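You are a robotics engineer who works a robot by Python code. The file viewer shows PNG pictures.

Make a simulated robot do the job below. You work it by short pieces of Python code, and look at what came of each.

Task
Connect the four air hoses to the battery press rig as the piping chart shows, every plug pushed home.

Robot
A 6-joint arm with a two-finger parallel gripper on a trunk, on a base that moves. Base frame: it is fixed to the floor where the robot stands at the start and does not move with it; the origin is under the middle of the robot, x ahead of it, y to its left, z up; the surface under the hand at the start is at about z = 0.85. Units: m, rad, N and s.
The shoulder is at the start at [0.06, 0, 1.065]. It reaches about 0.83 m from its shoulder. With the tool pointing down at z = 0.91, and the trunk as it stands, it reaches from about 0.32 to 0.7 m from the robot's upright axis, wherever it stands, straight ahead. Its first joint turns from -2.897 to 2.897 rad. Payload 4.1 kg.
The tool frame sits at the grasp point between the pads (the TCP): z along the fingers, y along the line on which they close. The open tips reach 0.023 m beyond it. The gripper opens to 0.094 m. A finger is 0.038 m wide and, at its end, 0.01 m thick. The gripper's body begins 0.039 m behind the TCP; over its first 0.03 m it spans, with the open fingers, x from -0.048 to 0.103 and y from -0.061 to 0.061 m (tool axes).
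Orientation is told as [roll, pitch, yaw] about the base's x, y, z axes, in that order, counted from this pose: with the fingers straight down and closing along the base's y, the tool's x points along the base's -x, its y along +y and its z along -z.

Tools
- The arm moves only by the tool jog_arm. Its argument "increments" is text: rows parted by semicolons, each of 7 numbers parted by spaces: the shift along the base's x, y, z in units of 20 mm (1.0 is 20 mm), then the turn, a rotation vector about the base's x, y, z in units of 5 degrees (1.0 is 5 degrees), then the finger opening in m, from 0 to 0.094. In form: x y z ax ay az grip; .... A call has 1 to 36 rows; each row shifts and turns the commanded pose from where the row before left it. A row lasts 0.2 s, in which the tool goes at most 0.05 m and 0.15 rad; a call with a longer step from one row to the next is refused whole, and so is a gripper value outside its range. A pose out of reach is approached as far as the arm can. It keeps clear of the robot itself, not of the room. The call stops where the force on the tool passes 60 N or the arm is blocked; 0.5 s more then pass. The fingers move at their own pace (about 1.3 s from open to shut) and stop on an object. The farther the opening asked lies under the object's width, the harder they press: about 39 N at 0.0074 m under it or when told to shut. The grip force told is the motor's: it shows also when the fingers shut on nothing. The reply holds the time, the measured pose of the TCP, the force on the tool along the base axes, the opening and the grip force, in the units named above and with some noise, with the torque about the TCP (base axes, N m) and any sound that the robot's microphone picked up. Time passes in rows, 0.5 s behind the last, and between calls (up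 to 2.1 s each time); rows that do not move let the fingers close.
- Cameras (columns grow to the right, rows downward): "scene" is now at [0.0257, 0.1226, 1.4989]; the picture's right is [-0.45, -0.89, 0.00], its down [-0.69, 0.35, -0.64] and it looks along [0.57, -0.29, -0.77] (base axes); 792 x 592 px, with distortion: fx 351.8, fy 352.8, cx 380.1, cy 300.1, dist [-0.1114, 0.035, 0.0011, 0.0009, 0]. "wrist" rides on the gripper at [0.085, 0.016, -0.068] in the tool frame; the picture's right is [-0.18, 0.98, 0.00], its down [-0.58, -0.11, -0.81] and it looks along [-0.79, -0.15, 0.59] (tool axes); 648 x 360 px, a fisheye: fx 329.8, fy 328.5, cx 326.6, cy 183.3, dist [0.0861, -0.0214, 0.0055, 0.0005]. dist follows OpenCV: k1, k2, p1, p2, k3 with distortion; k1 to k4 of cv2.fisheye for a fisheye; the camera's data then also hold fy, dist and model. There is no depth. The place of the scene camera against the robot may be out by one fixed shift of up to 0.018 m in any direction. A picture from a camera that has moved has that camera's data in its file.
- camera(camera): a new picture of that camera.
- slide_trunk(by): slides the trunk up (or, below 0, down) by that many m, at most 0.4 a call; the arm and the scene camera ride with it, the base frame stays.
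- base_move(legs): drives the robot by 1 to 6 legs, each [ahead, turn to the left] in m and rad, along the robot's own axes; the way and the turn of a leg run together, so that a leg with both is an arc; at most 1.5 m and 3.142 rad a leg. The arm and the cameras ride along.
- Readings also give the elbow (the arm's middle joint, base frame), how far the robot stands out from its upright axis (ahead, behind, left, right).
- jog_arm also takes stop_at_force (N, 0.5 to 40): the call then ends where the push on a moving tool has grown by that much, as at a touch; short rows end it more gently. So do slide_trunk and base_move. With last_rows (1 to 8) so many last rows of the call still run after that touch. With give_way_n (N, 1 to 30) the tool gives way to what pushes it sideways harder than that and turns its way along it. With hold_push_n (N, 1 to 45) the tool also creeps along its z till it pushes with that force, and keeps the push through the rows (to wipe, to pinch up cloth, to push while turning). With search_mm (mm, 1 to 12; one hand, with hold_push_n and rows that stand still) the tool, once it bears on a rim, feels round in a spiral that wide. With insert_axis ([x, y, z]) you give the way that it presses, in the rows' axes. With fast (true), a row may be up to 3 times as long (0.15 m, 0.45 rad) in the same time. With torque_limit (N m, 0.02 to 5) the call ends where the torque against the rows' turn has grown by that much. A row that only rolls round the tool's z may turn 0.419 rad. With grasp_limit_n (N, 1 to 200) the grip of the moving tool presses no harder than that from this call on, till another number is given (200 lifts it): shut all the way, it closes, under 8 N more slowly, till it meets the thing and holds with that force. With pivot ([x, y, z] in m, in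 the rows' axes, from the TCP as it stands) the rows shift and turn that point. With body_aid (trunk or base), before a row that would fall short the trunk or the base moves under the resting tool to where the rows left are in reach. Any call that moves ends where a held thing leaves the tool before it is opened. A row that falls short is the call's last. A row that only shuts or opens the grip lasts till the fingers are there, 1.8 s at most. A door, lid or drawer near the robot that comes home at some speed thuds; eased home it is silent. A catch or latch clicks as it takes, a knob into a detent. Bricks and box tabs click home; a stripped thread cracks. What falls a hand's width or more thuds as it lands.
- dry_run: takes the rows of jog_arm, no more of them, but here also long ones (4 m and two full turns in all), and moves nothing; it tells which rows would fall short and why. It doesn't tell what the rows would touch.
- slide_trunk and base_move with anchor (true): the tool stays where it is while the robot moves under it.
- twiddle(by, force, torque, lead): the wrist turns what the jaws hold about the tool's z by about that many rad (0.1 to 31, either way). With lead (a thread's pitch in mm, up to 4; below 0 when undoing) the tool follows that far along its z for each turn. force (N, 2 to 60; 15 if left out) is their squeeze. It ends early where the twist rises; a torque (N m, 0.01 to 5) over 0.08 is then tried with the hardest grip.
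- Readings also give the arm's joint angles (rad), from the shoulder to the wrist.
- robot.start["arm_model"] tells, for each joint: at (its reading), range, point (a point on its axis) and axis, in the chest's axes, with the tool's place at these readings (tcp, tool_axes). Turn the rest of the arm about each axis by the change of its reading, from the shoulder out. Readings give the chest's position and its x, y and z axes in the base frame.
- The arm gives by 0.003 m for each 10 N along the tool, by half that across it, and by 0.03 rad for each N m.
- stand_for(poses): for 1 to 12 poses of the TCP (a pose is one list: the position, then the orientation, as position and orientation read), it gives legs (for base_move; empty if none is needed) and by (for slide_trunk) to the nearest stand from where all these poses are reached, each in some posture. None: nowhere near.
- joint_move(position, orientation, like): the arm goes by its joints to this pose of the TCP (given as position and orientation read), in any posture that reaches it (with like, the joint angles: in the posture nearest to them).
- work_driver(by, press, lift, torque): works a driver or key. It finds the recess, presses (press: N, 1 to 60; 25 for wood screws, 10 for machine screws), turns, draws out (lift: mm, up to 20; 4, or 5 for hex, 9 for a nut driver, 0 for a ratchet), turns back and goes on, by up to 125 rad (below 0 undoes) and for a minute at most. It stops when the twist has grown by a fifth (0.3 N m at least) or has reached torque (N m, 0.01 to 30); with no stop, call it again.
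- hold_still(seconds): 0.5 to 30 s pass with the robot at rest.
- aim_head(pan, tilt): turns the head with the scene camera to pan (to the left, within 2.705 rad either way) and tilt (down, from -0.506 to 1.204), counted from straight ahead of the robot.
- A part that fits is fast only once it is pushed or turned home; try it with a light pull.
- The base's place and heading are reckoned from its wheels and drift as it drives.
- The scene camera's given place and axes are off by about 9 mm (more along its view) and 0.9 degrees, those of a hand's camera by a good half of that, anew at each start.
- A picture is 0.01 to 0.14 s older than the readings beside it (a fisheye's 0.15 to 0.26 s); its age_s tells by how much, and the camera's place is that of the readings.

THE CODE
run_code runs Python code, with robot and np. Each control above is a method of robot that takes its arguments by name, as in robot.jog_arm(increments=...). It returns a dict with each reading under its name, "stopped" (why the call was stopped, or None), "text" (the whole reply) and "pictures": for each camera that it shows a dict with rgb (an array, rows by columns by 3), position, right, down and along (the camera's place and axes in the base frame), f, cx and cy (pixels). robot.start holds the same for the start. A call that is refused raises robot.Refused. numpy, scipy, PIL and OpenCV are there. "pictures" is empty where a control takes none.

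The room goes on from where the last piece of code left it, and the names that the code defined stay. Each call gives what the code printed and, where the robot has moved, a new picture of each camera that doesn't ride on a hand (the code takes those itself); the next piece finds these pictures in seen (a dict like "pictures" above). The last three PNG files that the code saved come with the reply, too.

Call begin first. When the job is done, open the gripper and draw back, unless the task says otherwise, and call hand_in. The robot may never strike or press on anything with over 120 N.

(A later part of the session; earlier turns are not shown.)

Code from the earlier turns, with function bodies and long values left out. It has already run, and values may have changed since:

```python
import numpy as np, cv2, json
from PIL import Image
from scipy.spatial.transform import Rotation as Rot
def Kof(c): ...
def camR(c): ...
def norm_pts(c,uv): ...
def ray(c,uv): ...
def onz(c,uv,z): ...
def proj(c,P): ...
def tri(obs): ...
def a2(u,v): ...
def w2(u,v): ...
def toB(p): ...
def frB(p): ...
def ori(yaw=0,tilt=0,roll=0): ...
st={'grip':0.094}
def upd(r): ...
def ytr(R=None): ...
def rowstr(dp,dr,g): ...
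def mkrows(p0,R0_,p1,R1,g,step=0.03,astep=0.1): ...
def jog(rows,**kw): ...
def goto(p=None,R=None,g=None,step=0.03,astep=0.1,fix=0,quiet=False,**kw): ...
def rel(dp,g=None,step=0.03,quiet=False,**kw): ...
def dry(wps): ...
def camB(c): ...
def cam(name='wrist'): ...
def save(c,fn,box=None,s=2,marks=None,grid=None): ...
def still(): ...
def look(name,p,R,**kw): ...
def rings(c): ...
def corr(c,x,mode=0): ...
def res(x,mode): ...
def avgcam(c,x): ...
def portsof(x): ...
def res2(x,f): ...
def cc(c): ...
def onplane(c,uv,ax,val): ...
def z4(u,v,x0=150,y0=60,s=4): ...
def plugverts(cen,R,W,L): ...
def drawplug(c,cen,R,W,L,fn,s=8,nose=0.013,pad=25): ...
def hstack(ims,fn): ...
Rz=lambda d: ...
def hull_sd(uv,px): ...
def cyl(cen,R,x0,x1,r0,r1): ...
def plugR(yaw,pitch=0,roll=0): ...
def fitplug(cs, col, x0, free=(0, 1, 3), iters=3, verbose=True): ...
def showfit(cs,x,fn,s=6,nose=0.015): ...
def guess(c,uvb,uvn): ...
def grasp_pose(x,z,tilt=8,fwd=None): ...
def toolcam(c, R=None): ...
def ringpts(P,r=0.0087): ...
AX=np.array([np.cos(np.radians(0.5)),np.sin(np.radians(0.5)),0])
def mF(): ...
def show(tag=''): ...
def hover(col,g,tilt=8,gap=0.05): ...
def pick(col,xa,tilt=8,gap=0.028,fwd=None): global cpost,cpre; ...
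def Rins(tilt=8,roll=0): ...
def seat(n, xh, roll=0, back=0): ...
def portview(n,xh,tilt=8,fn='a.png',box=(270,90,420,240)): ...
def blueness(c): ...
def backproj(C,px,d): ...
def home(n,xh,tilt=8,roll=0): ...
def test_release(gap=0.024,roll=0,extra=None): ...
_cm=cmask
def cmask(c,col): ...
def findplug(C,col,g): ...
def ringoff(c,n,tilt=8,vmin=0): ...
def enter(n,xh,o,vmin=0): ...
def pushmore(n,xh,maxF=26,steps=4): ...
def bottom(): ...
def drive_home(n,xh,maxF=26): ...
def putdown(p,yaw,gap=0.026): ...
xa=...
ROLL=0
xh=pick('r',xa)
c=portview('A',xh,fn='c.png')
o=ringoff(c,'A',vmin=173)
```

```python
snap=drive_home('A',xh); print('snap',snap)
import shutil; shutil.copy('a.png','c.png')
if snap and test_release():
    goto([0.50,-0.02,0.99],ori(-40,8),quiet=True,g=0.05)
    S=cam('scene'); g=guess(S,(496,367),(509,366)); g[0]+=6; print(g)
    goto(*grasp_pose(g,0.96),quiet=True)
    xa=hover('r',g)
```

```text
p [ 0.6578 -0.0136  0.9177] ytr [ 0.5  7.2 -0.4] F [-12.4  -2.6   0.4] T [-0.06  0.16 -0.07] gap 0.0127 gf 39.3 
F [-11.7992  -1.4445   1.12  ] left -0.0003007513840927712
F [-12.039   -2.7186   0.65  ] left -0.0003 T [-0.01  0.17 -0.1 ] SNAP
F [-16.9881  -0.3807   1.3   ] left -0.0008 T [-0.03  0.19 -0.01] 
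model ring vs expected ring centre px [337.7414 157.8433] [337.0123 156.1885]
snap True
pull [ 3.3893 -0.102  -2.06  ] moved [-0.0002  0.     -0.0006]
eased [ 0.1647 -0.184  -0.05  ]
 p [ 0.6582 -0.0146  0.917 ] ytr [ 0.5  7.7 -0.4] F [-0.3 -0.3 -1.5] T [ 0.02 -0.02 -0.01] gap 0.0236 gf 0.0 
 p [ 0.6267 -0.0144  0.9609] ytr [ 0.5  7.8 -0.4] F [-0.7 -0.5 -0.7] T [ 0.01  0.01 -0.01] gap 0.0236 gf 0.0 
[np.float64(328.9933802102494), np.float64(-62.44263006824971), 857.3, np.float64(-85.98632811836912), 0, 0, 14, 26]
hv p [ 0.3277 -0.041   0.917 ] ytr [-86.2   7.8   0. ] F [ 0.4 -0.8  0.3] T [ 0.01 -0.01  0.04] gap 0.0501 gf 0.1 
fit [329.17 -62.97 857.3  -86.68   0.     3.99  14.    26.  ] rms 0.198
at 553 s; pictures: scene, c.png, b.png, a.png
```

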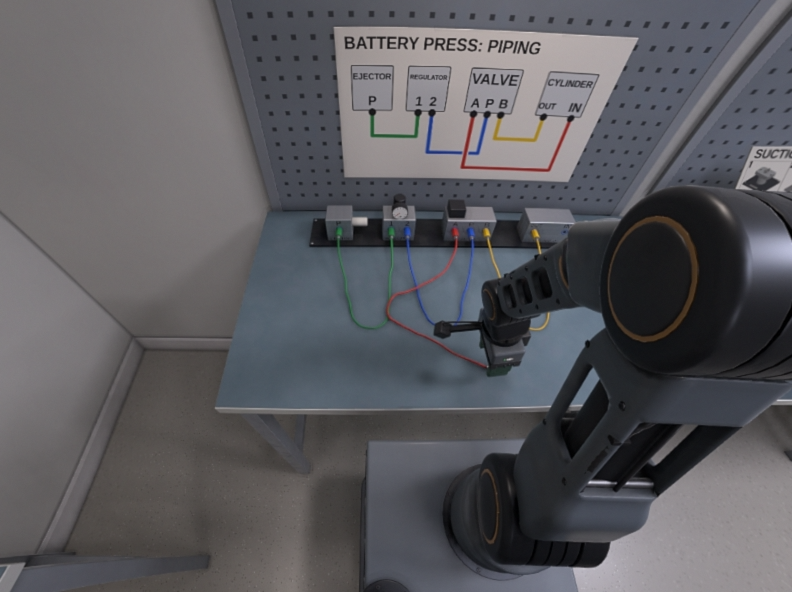

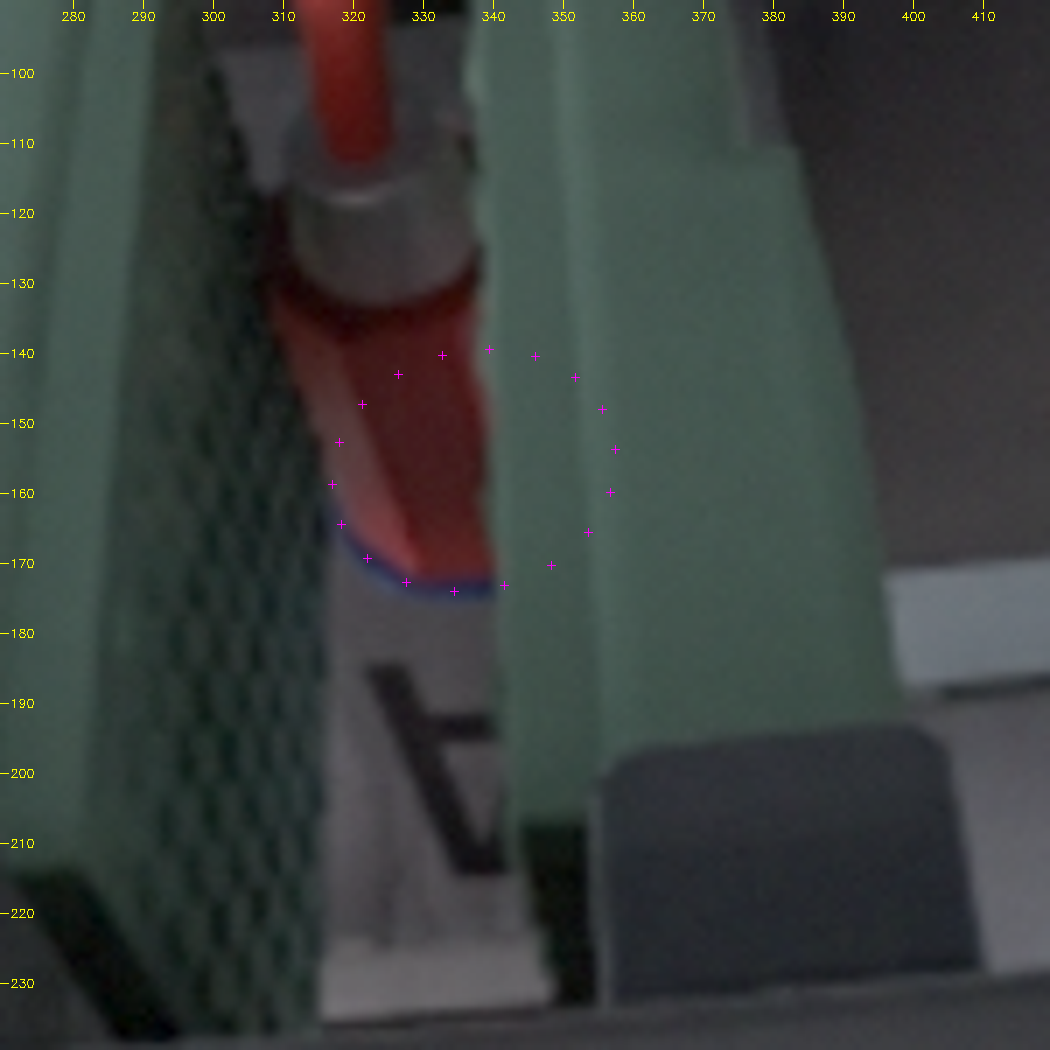

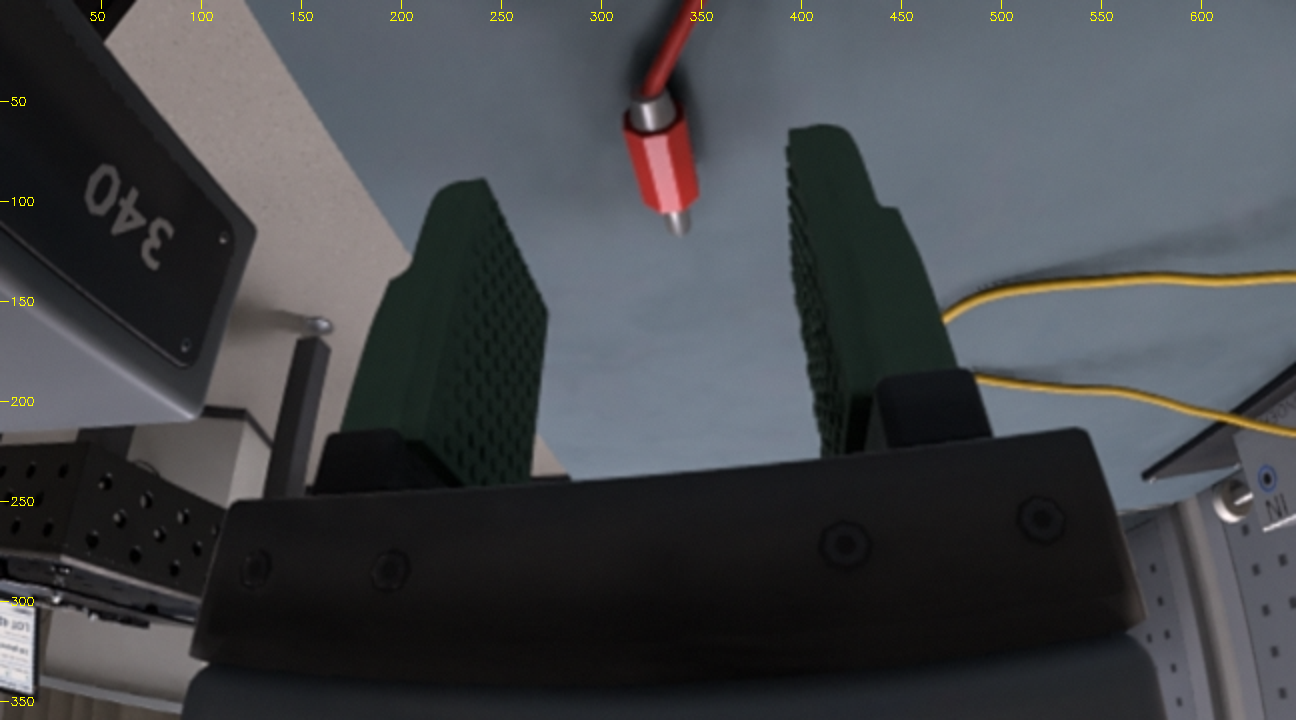

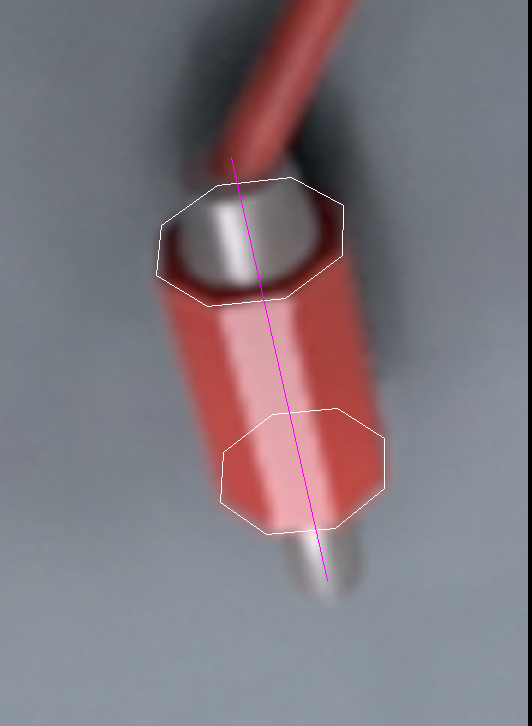

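```python
def cmask(c,col):
    s=_cm(c,col); return np.minimum(s,{'b':0.17,'g':0.3,'r':0.17,'y':0.35}[col])
ROLL=-20
xh=pick('r',xa,gap=0.03)
if xh is not None and 0.011<st['r']['finger_gap']<0.0145:
    W=[(st['p']+[0,0,0.06],st['R']),([0.37,-0.17,0.98],ori(-80,8)),([0.42,-0.29,0.98],ori(-55,8)),([0.52,-0.31,0.96],ori(-15,8,-10)),(seat('IN',xh,ROLL,0.055),Rins(8,ROLL))]
    t=dry(W+[(seat('IN',xh,ROLL,-0.012),Rins(8,ROLL))]); print(t)
    if t.startswith('every'):
        for p_,R_ in W: goto(p_,R_,step=0.012,astep=0.08,quiet=True)
        show()
```

```text
low p [ 0.3284 -0.0469  0.8878] ytr [-86.8   8.1   0.3] F [-0.1 -0.7 -0.1] T [0.04 0.01 0.02] gap 0.0339 gf 0.1 
fit [329.58 -62.31 857.3  -86.68   0.     6.77  14.    26.  ] rms 0.114
 p [ 0.3279 -0.0495  0.875 ] ytr [-86.3   8.1  -0.2] F [-0.1 -0.5  0.5] T [ 0.02  0.01 -0.03] gap 0.0298 gf 0.1 STOP stopped in row 11: the force on the tool changed by as much as was ask
 p [ 0.3285 -0.0475  0.875 ] ytr [-86.2   8.1  -0.3] F [-0.7  0.6 -0.1] T [ 0.01 -0.02 -0.01] gap 0.0129 gf 38.8 
fit [ 16.14  -0.02 -18.4   -0.45   0.     5.44  14.    26.  ] rms 0.121
every row is in reach
 p [ 0.604  -0.3012  0.9167] ytr [  3.3   7.7 -20. ] F [ 0.3  0.1 -1. ] T [ 0.    0.   -0.03] gap 0.0129 gf 38.9
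at 572 s; pictures: scene, a.png
```

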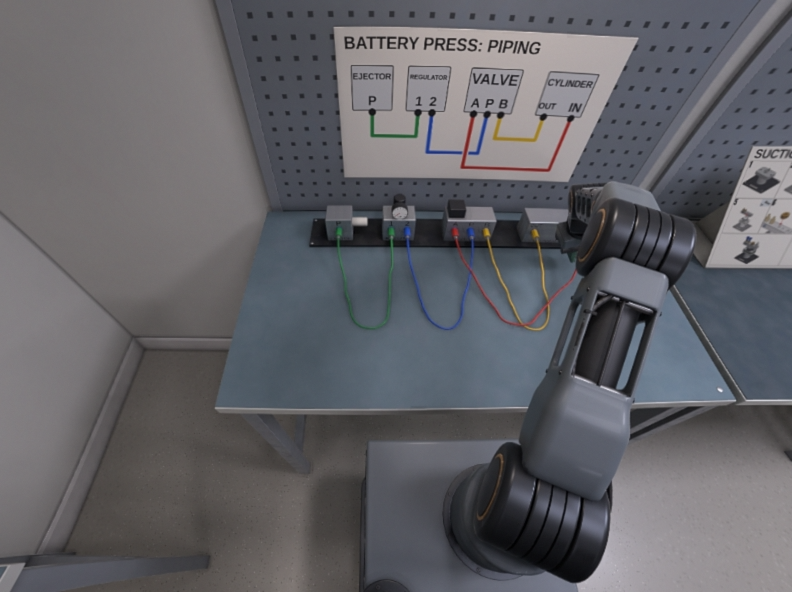

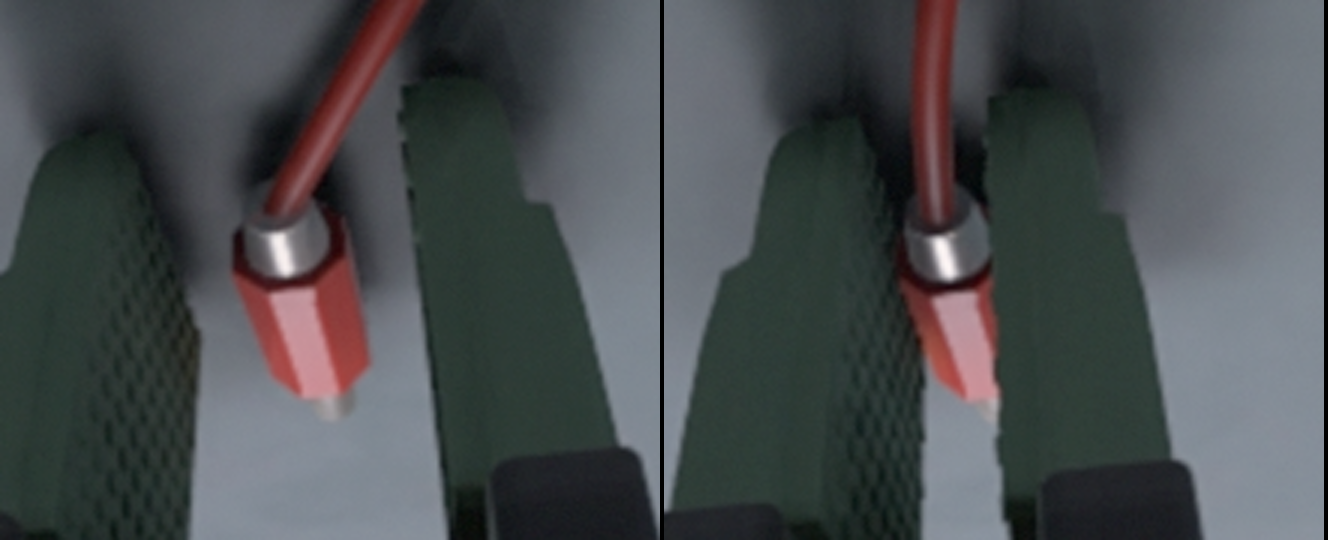

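```python
xh[0]=15.8
goto(seat('IN',xh,ROLL,0.023),Rins(8,ROLL),step=0.005,stop_at_force=5); still(); show()
c=portview('IN',xh,fn='c.png'); o=ringoff(c,'IN',vmin=174); save(c,'b.png')
if np.abs(o).max()<0.003:
    ok=enter('IN',xh,o,174); print(ok)
```

```text
p [ 0.6367 -0.3012  0.9171] ytr [  3.3   7.3 -19.9] F [1.1 0.3 0.1] T [-0.04  0.01  0.03] gap 0.0129 gf 38.8 
 p [ 0.6365 -0.3012  0.9171] ytr [  3.3   7.3 -20. ] F [-0.5 -0.6 -0.5] T [0.01 0.01 0.03] gap 0.0129 gf 39.1 
model ring vs expected ring centre px [346.0256 181.5796] [344.6408 182.4415]
ring offset mm (hand y,z) [ 0.51 -0.82] n 120 d 0.0515 kinematic [23.1  0.6 -0.4]
model ring vs expected ring centre px [343.1693 183.7766] [344.2751 181.1781]
ring offset mm (hand y,z) [-0.09  1.03] n 153 d 0.0502 kinematic [21.8 -0.1  1.6]
 p [ 0.6503 -0.3012  0.9161] ytr [  3.3   6.9 -19.9] F [1.2 0.9 0.1] T [-0.    0.01 -0.04] gap 0.0129 gf 39.0 STOP stopped in row 15: the force on the tool changed by as much as was ask
F [ 0.7166  0.8543 -1.46  ] left 0.01011499346240889
model ring vs expected ring centre px [337.9876 171.763 ] [340.8551 169.3865]
True
at 580 s; pictures: scene, c.png, b.png, a.png
```

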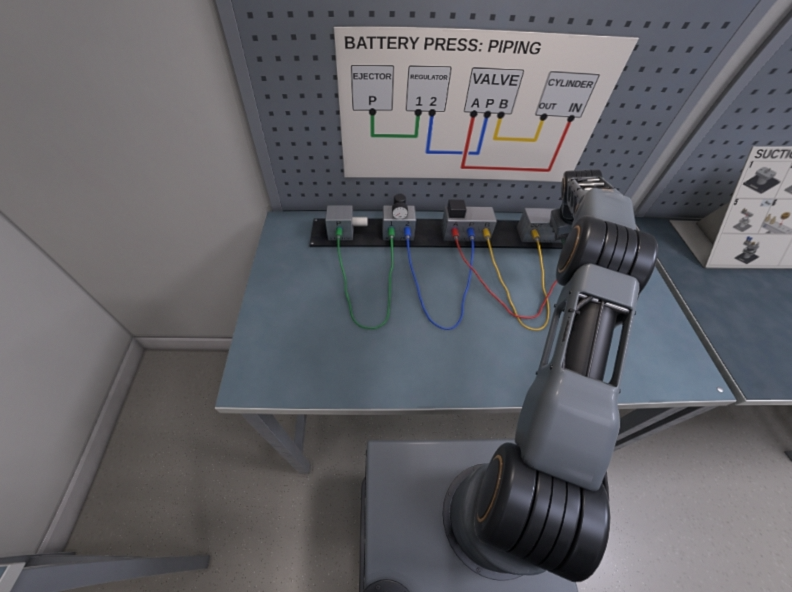

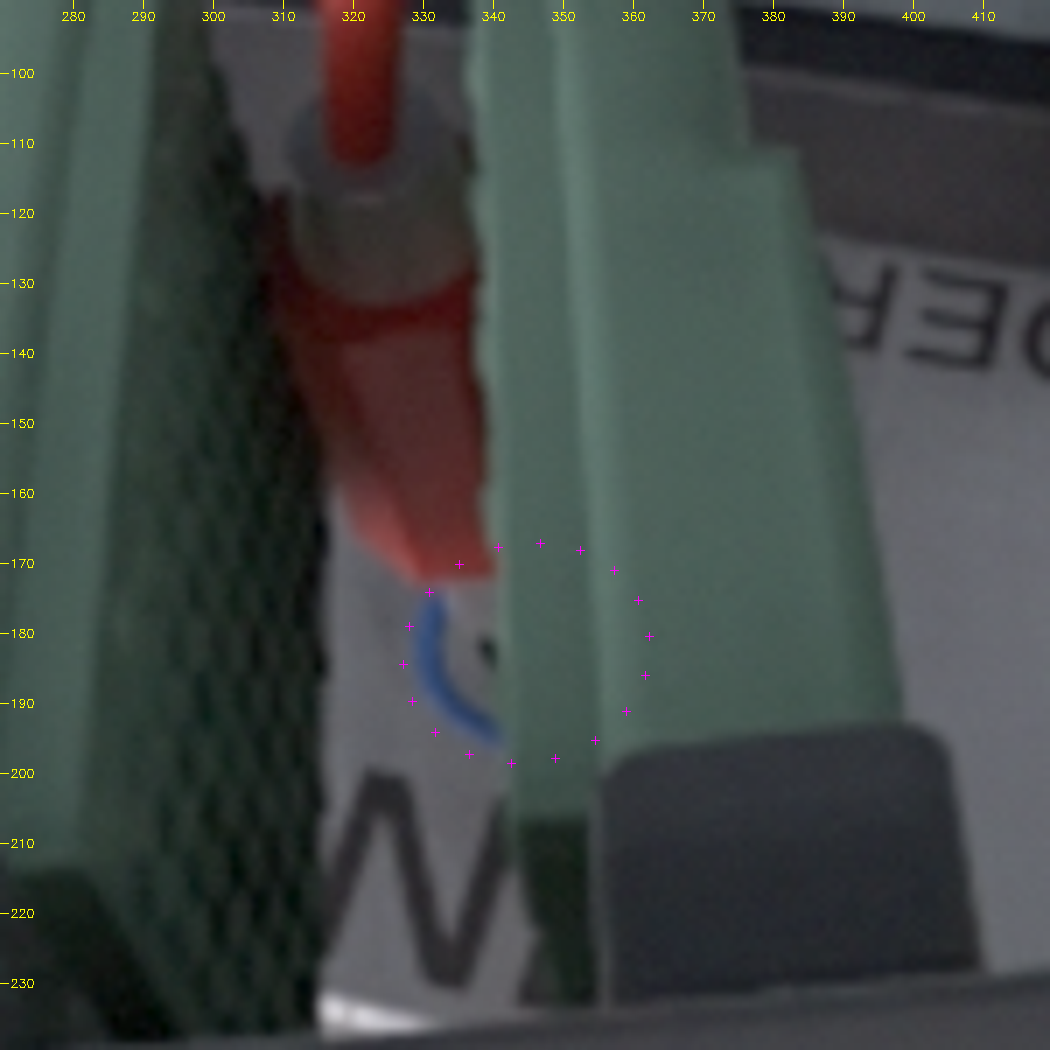

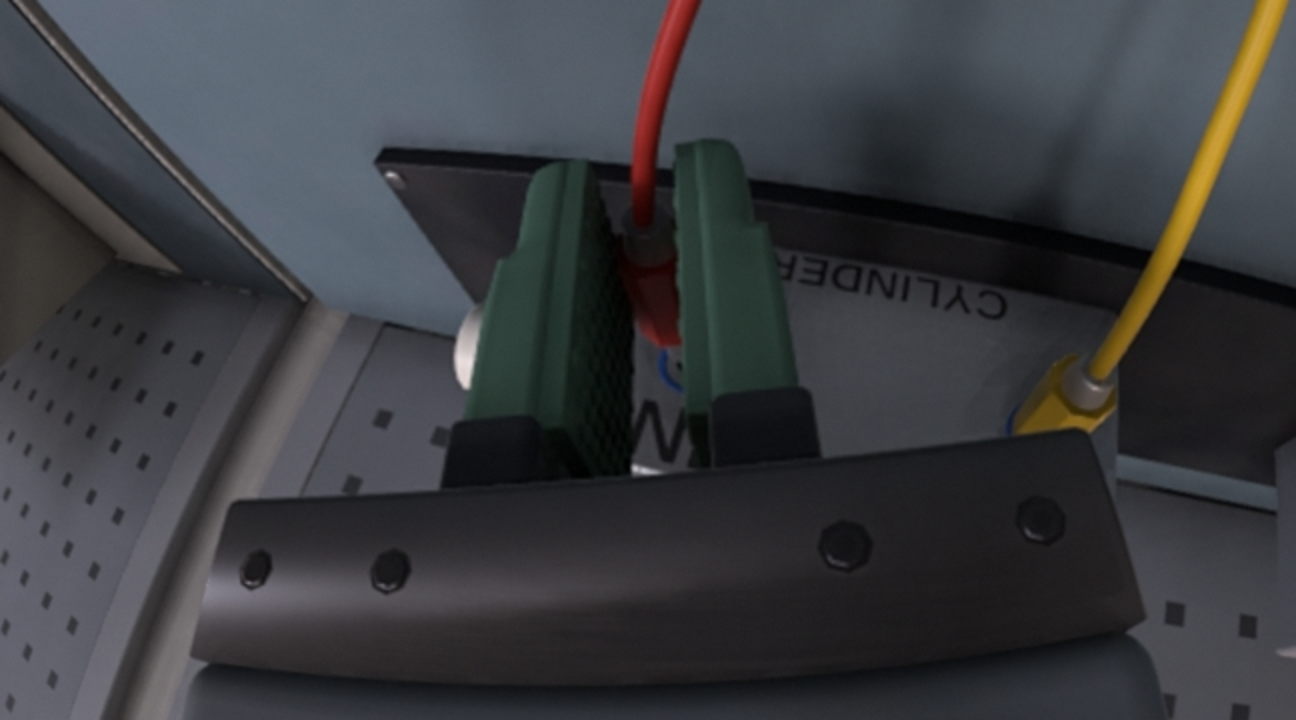

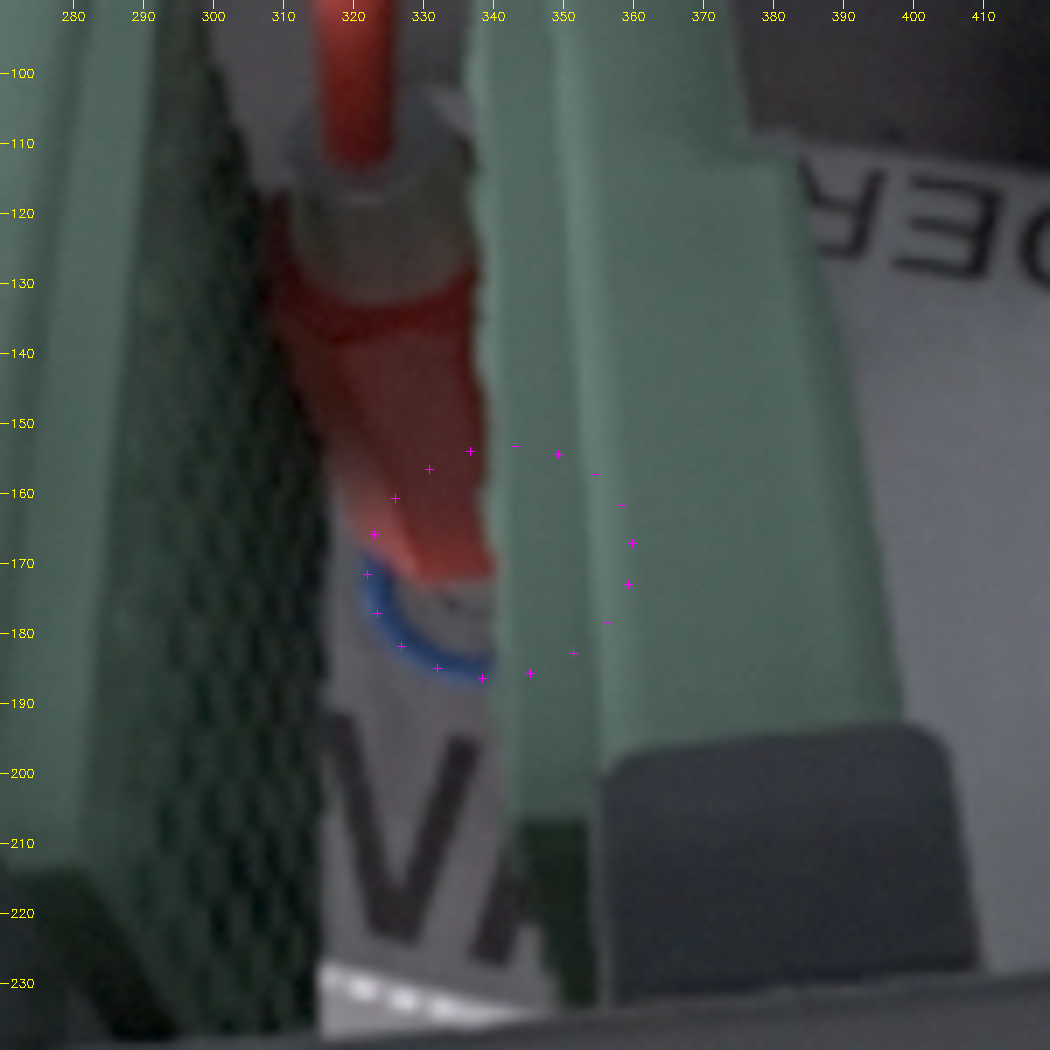

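```python
snap=drive_home('IN',xh); print('snap',snap)
if snap and test_release(roll=ROLL):
    goto([0.56,-0.26,0.99],ori(0,8),g=0.094)
```

```text
p [ 0.6593 -0.3001  0.9156] ytr [  3.3   6.6 -20.1] F [-10.6   2.4  -1.6] T [0.02 0.25 0.01] gap 0.0129 gf 38.9 
F [-11.745    2.0444  -1.38  ] left 0.0002213842013050485
F [-11.9895   2.7857  -1.67  ] left -0.0008 T [0.09 0.24 0.02] 
F [-15.4036   3.4121  -1.56  ] left -0.0007 T [0.06 0.29 0.03] 
F [-20.1827   3.8922  -0.73  ] left -0.0007 T [0.09 0.34 0.02] 
F [-25.1112   5.2879  -0.36  ] left -0.0008 T [0.1  0.35 0.02] 
F [-31.5577   6.032   -0.39  ] left -0.0009 T [0.11 0.37 0.02] 
model ring vs expected ring centre px [335.6223 157.4495] [337.1615 156.7001]
snap False
at 592 s; pictures: scene, a.png
```

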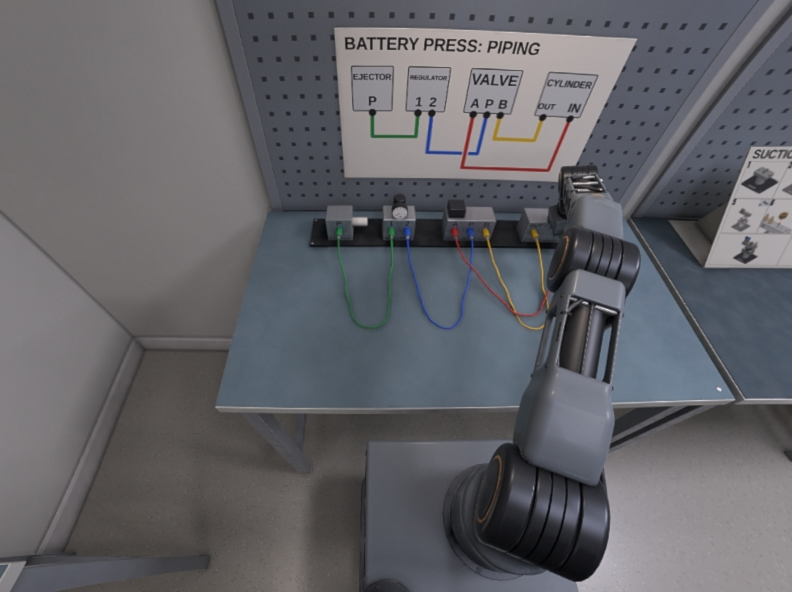

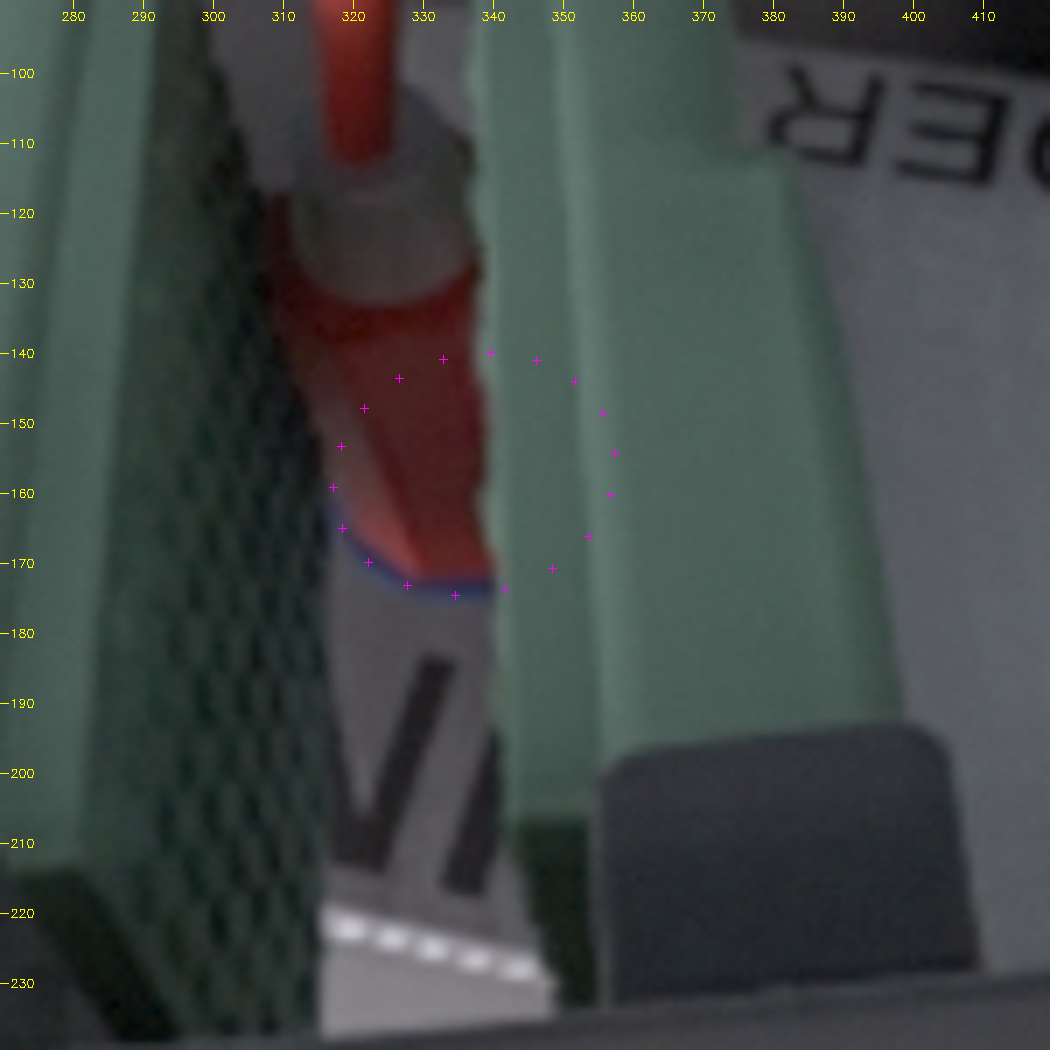

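```python
heard=[]
_upd=upd
def upd(r):
    for l in r['text'].split('\n'):
        if l.startswith('heard'): heard.append((r.get('clock'),l)); print('   sound:',l)
    return _upd(r)
p0=st['p'].copy()
for i in range(12):
    F=mF(); f=F@AX; print(F,((st['p']-p0)*1000).round(1))
    if f>5.5: break
    rel(-AX*np.clip((6.5-f)/3800,0.0006,0.004),step=0.0006,quiet=True)
    if (p0-st['p'])@AX>0.002: print('moved out'); break
c=portview('IN',xh)
```

```text
[-31.8556   5.6861  -0.78  ] [0. 0. 0.]
[-19.2192   2.053   -1.33  ] [-0.1  0.1 -0.4]
[-10.0852   0.8278  -1.71  ] [-0.2  0.  -0.6]
[ 0.3199  0.8878 -4.66  ] [-0.4 -0.  -0.8]
[ 6.0226 -0.2085 -5.3   ] [-0.4 -0.  -0.9]
model ring vs expected ring centre px [334.9928 159.2042] [337.3082 157.2031]
at 600 s; pictures: scene, a.png
```

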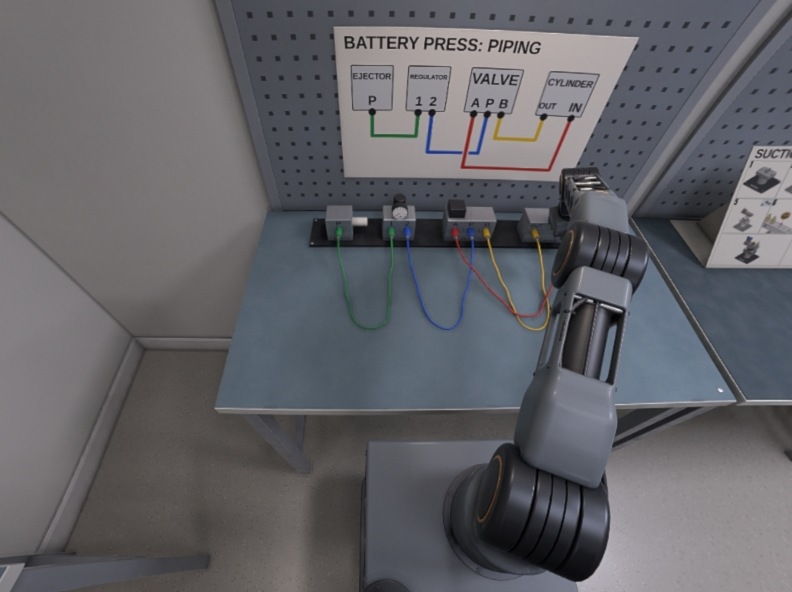

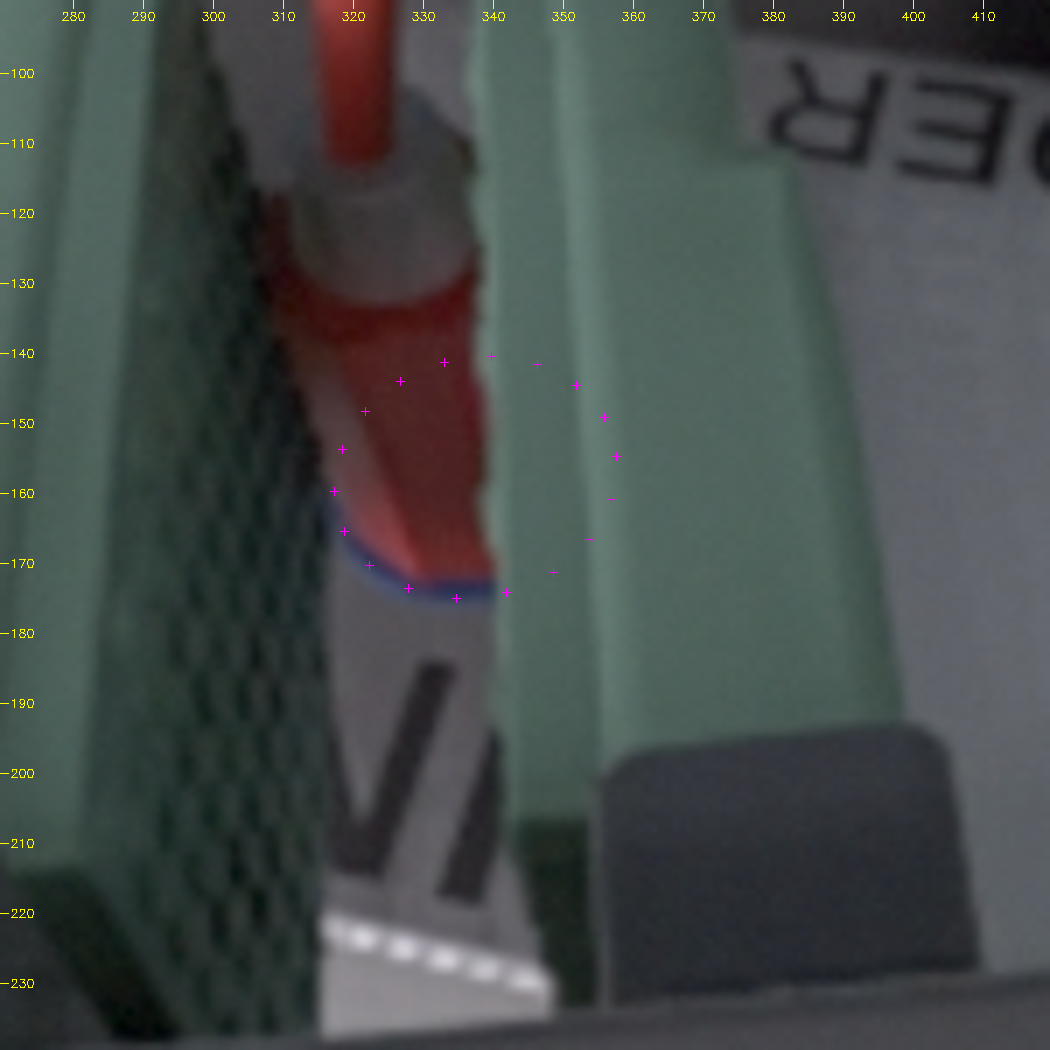

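```python
rel(AX*0.003,step=0.0006,quiet=True); print(mF())
rel([0,0,0],g=0.026)
up=Rot.from_euler('x',ROLL,degrees=True).apply([0,0,1.])
rel(-AX*0.006+up*0.004,quiet=True,step=0.005); rel(-AX*0.025+up*0.04,step=0.01)
goto([0.59,-0.26,0.99],ori(0,8),g=0.094,quiet=True)
ims=[]
for nm,p_,R_,pp in [('f1',[0.615,-0.265,0.96],ori(0,8),('IN','OUT')),('f2',[0.625,-0.054,0.96],ori(0,5),('B','P','A')),('f3',[0.615,0.125,0.96],ori(0,8),('2','1')),('f4',[0.615,0.275,0.96],ori(0,8),('E',))]:
    c=look(nm,p_,R_); C=cc(c)
    im=np.clip(255*(c['rgb'][40:220,220:480]/255.)**0.7,0,255).astype(np.uint8)
    ims.append(cv2.resize(im,None,fx=3,fy=3,interpolation=cv2.INTER_CUBIC))
Image.fromarray(np.vstack([np.hstack(ims[:2]),np.hstack(ims[2:])])).save('a.png')
```

```text
[-2.6493  1.6374 -5.33  ]
 p [ 0.6603 -0.3003  0.9157] ytr [  3.4   7.  -20.1] F [ 0.2 -0.5  0.4] T [-0.03  0.02  0.  ] gap 0.0258 gf 0.0 
 p [ 0.6297 -0.285   0.9581] ytr [  3.4   7.4 -20.1] F [-0.8  0.8 -0.1] T [-0.01 -0.03  0.01] gap 0.0258 gf 0.1 
f1 p [ 0.6155 -0.2642  0.9599] ytr [-0.2  8.1  0.1] F [ 0.1 -0.5  0. ] T [-0.01 -0.03  0.  ] gap 0.094 gf 0.1 
f2 p [ 0.6257 -0.0543  0.9599] ytr [-0.   5.  -0.1] F [ 0.4  1.  -0.1] T [ 0.02 -0.    0.01] gap 0.094 gf 0.0 
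f3 p [0.6156 0.1256 0.9595] ytr [0.1 8.3 0.1] F [ 0.1 -0.5 -0.7] T [-0.03  0.01  0.03] gap 0.094 gf 0.0 
f4 p [0.6158 0.2743 0.9593] ytr [0.  7.8 0.1] F [-0.3  1.1  0.4] T [-0.02 -0.03 -0.02] gap 0.094 gf 0.1
at 616 s; pictures: scene, a.png
```

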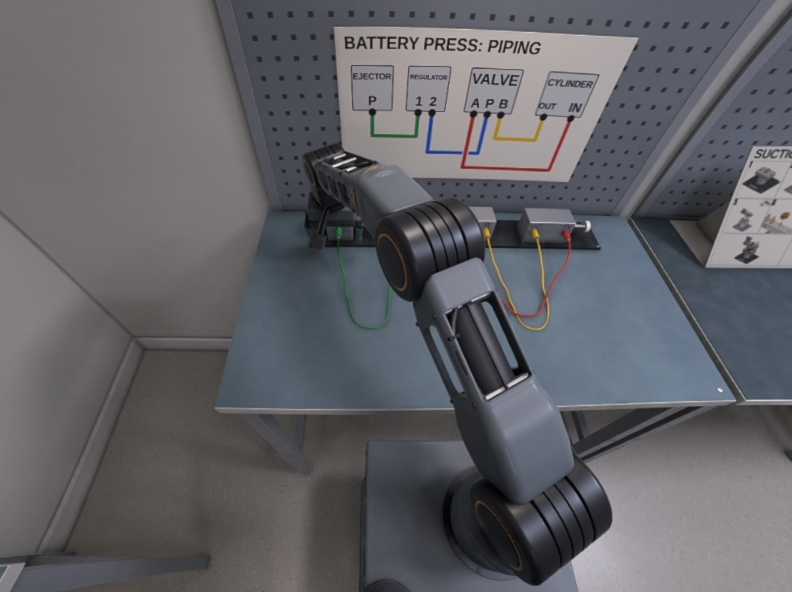

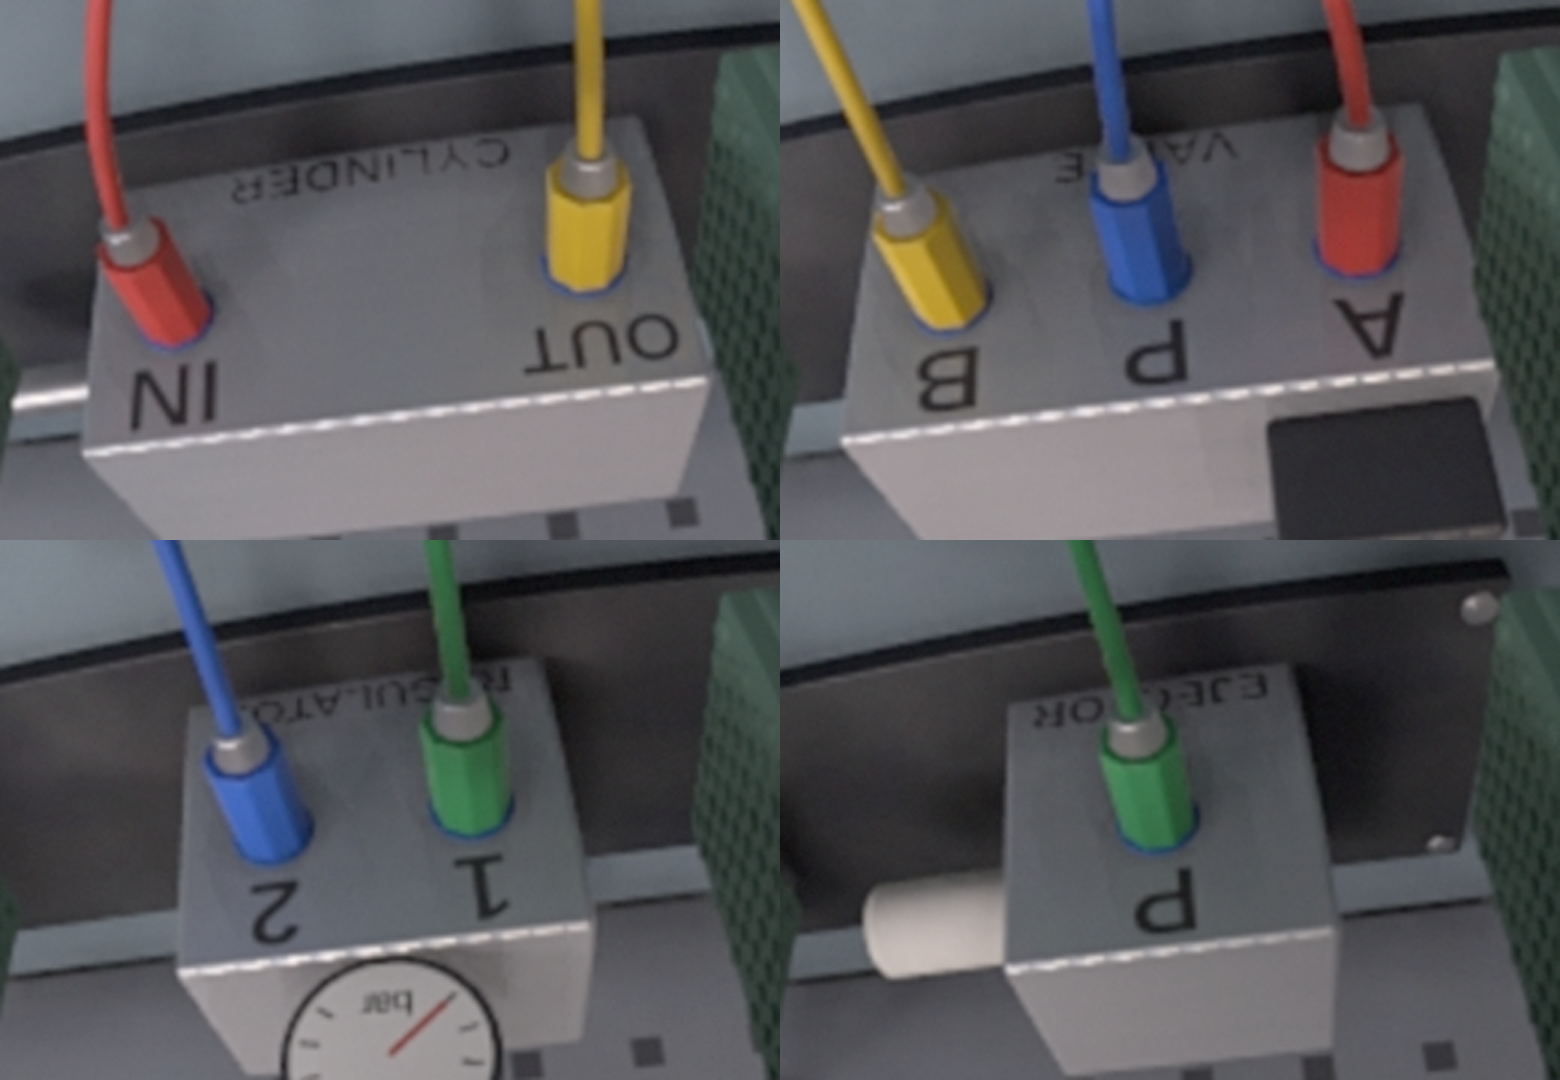

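```python
goto([0.52,0.22,1.08],ori(0,0),quiet=True)
goto([0.42,-0.05,1.18],ori(0,0),quiet=True)
goto([0.30,-0.30,1.24],ori(0,0)); upd(robot.hold_still(seconds=2))
c=cam('scene'); save(c,'a.png',box=(290,20,650,350),s=4)
```

```text
p [ 0.3017 -0.297   1.24  ] ytr [ 0.1 -0.1 -0.1] F [-0.2  0.  -0.1] T [-0.02 -0.01  0.02] gap 0.094 gf 0.1
at 625 s; pictures: scene, a.png
```

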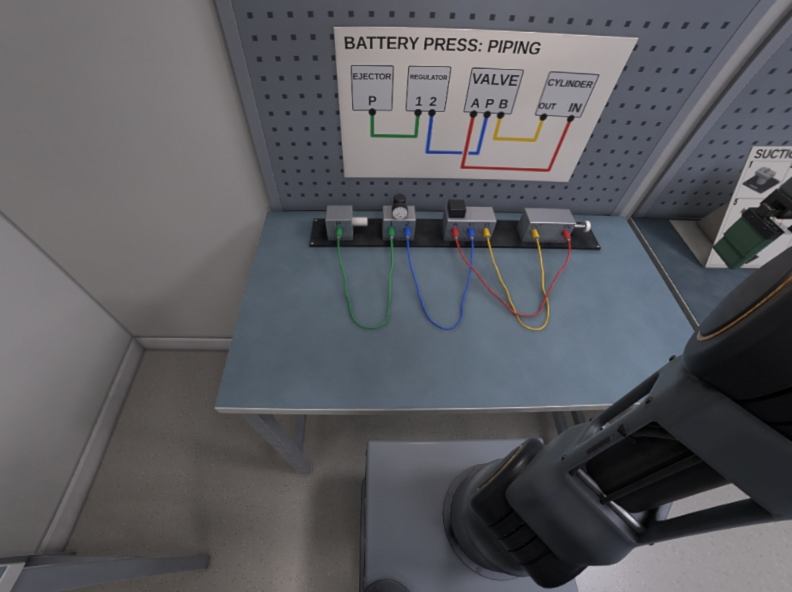

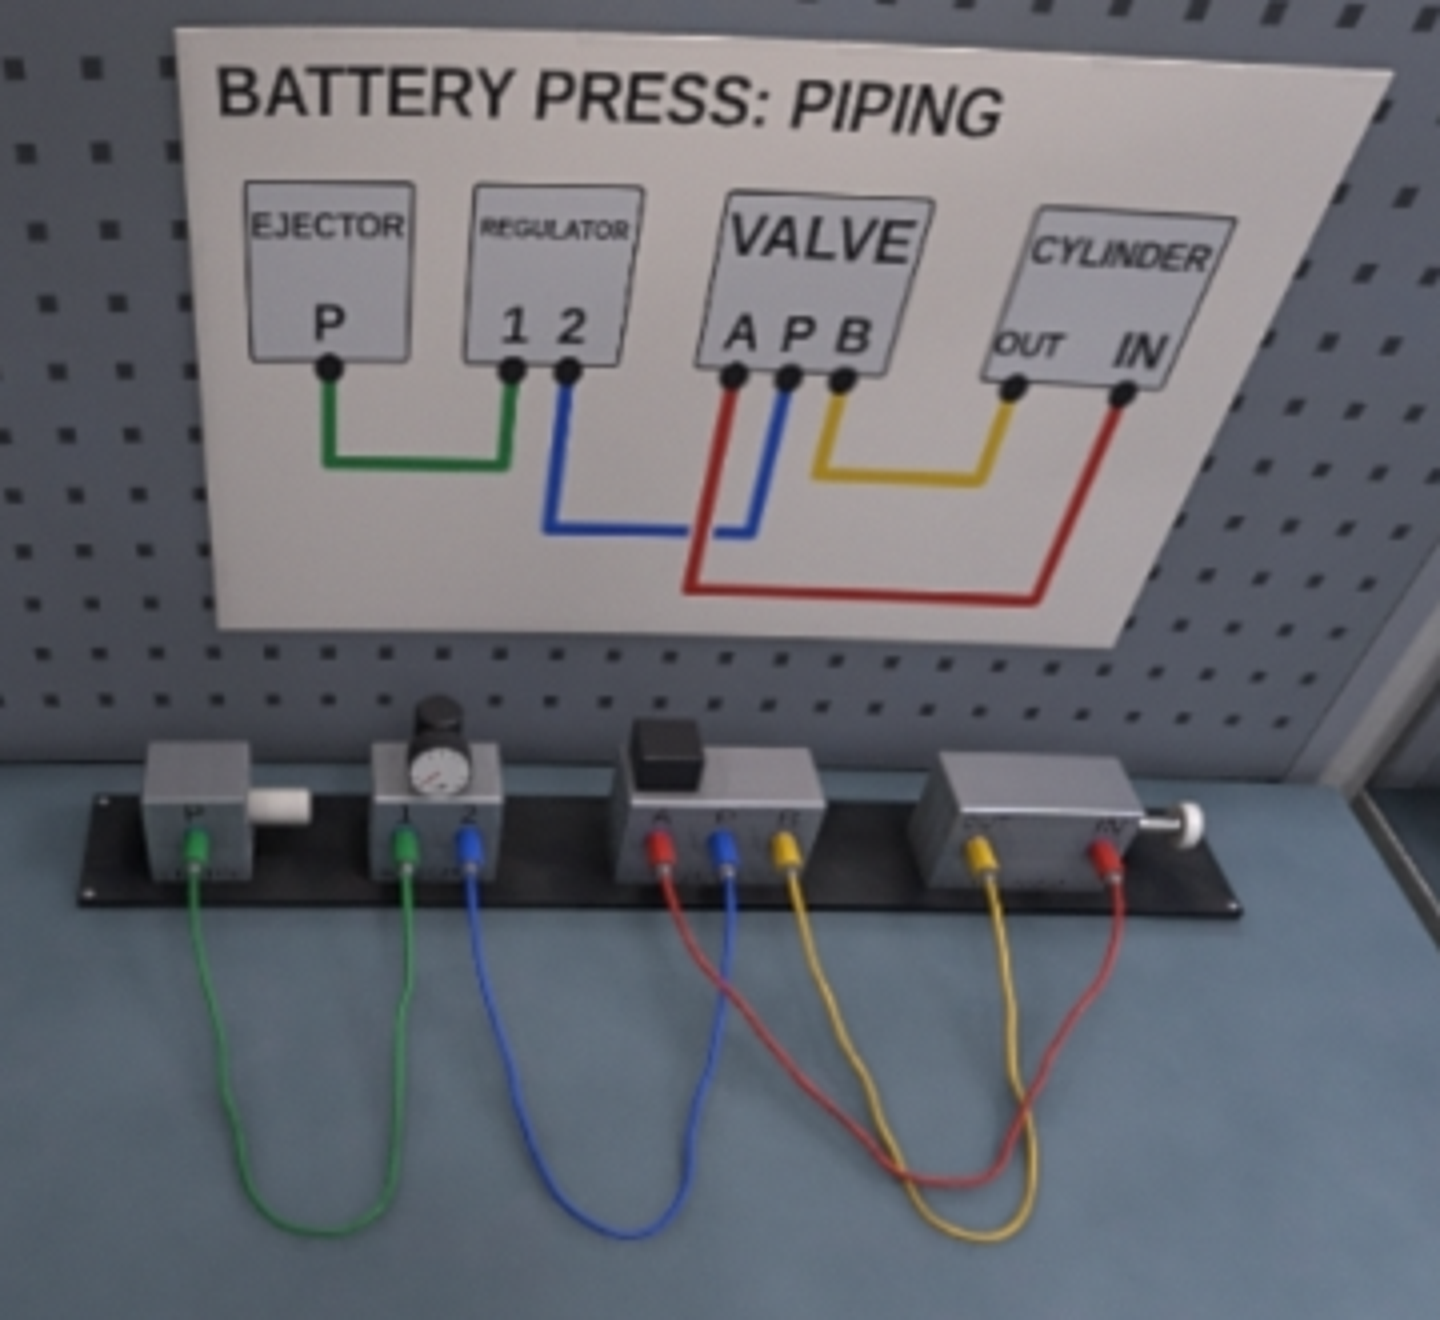

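Request:
hand_in()

```text
Handed in.
```

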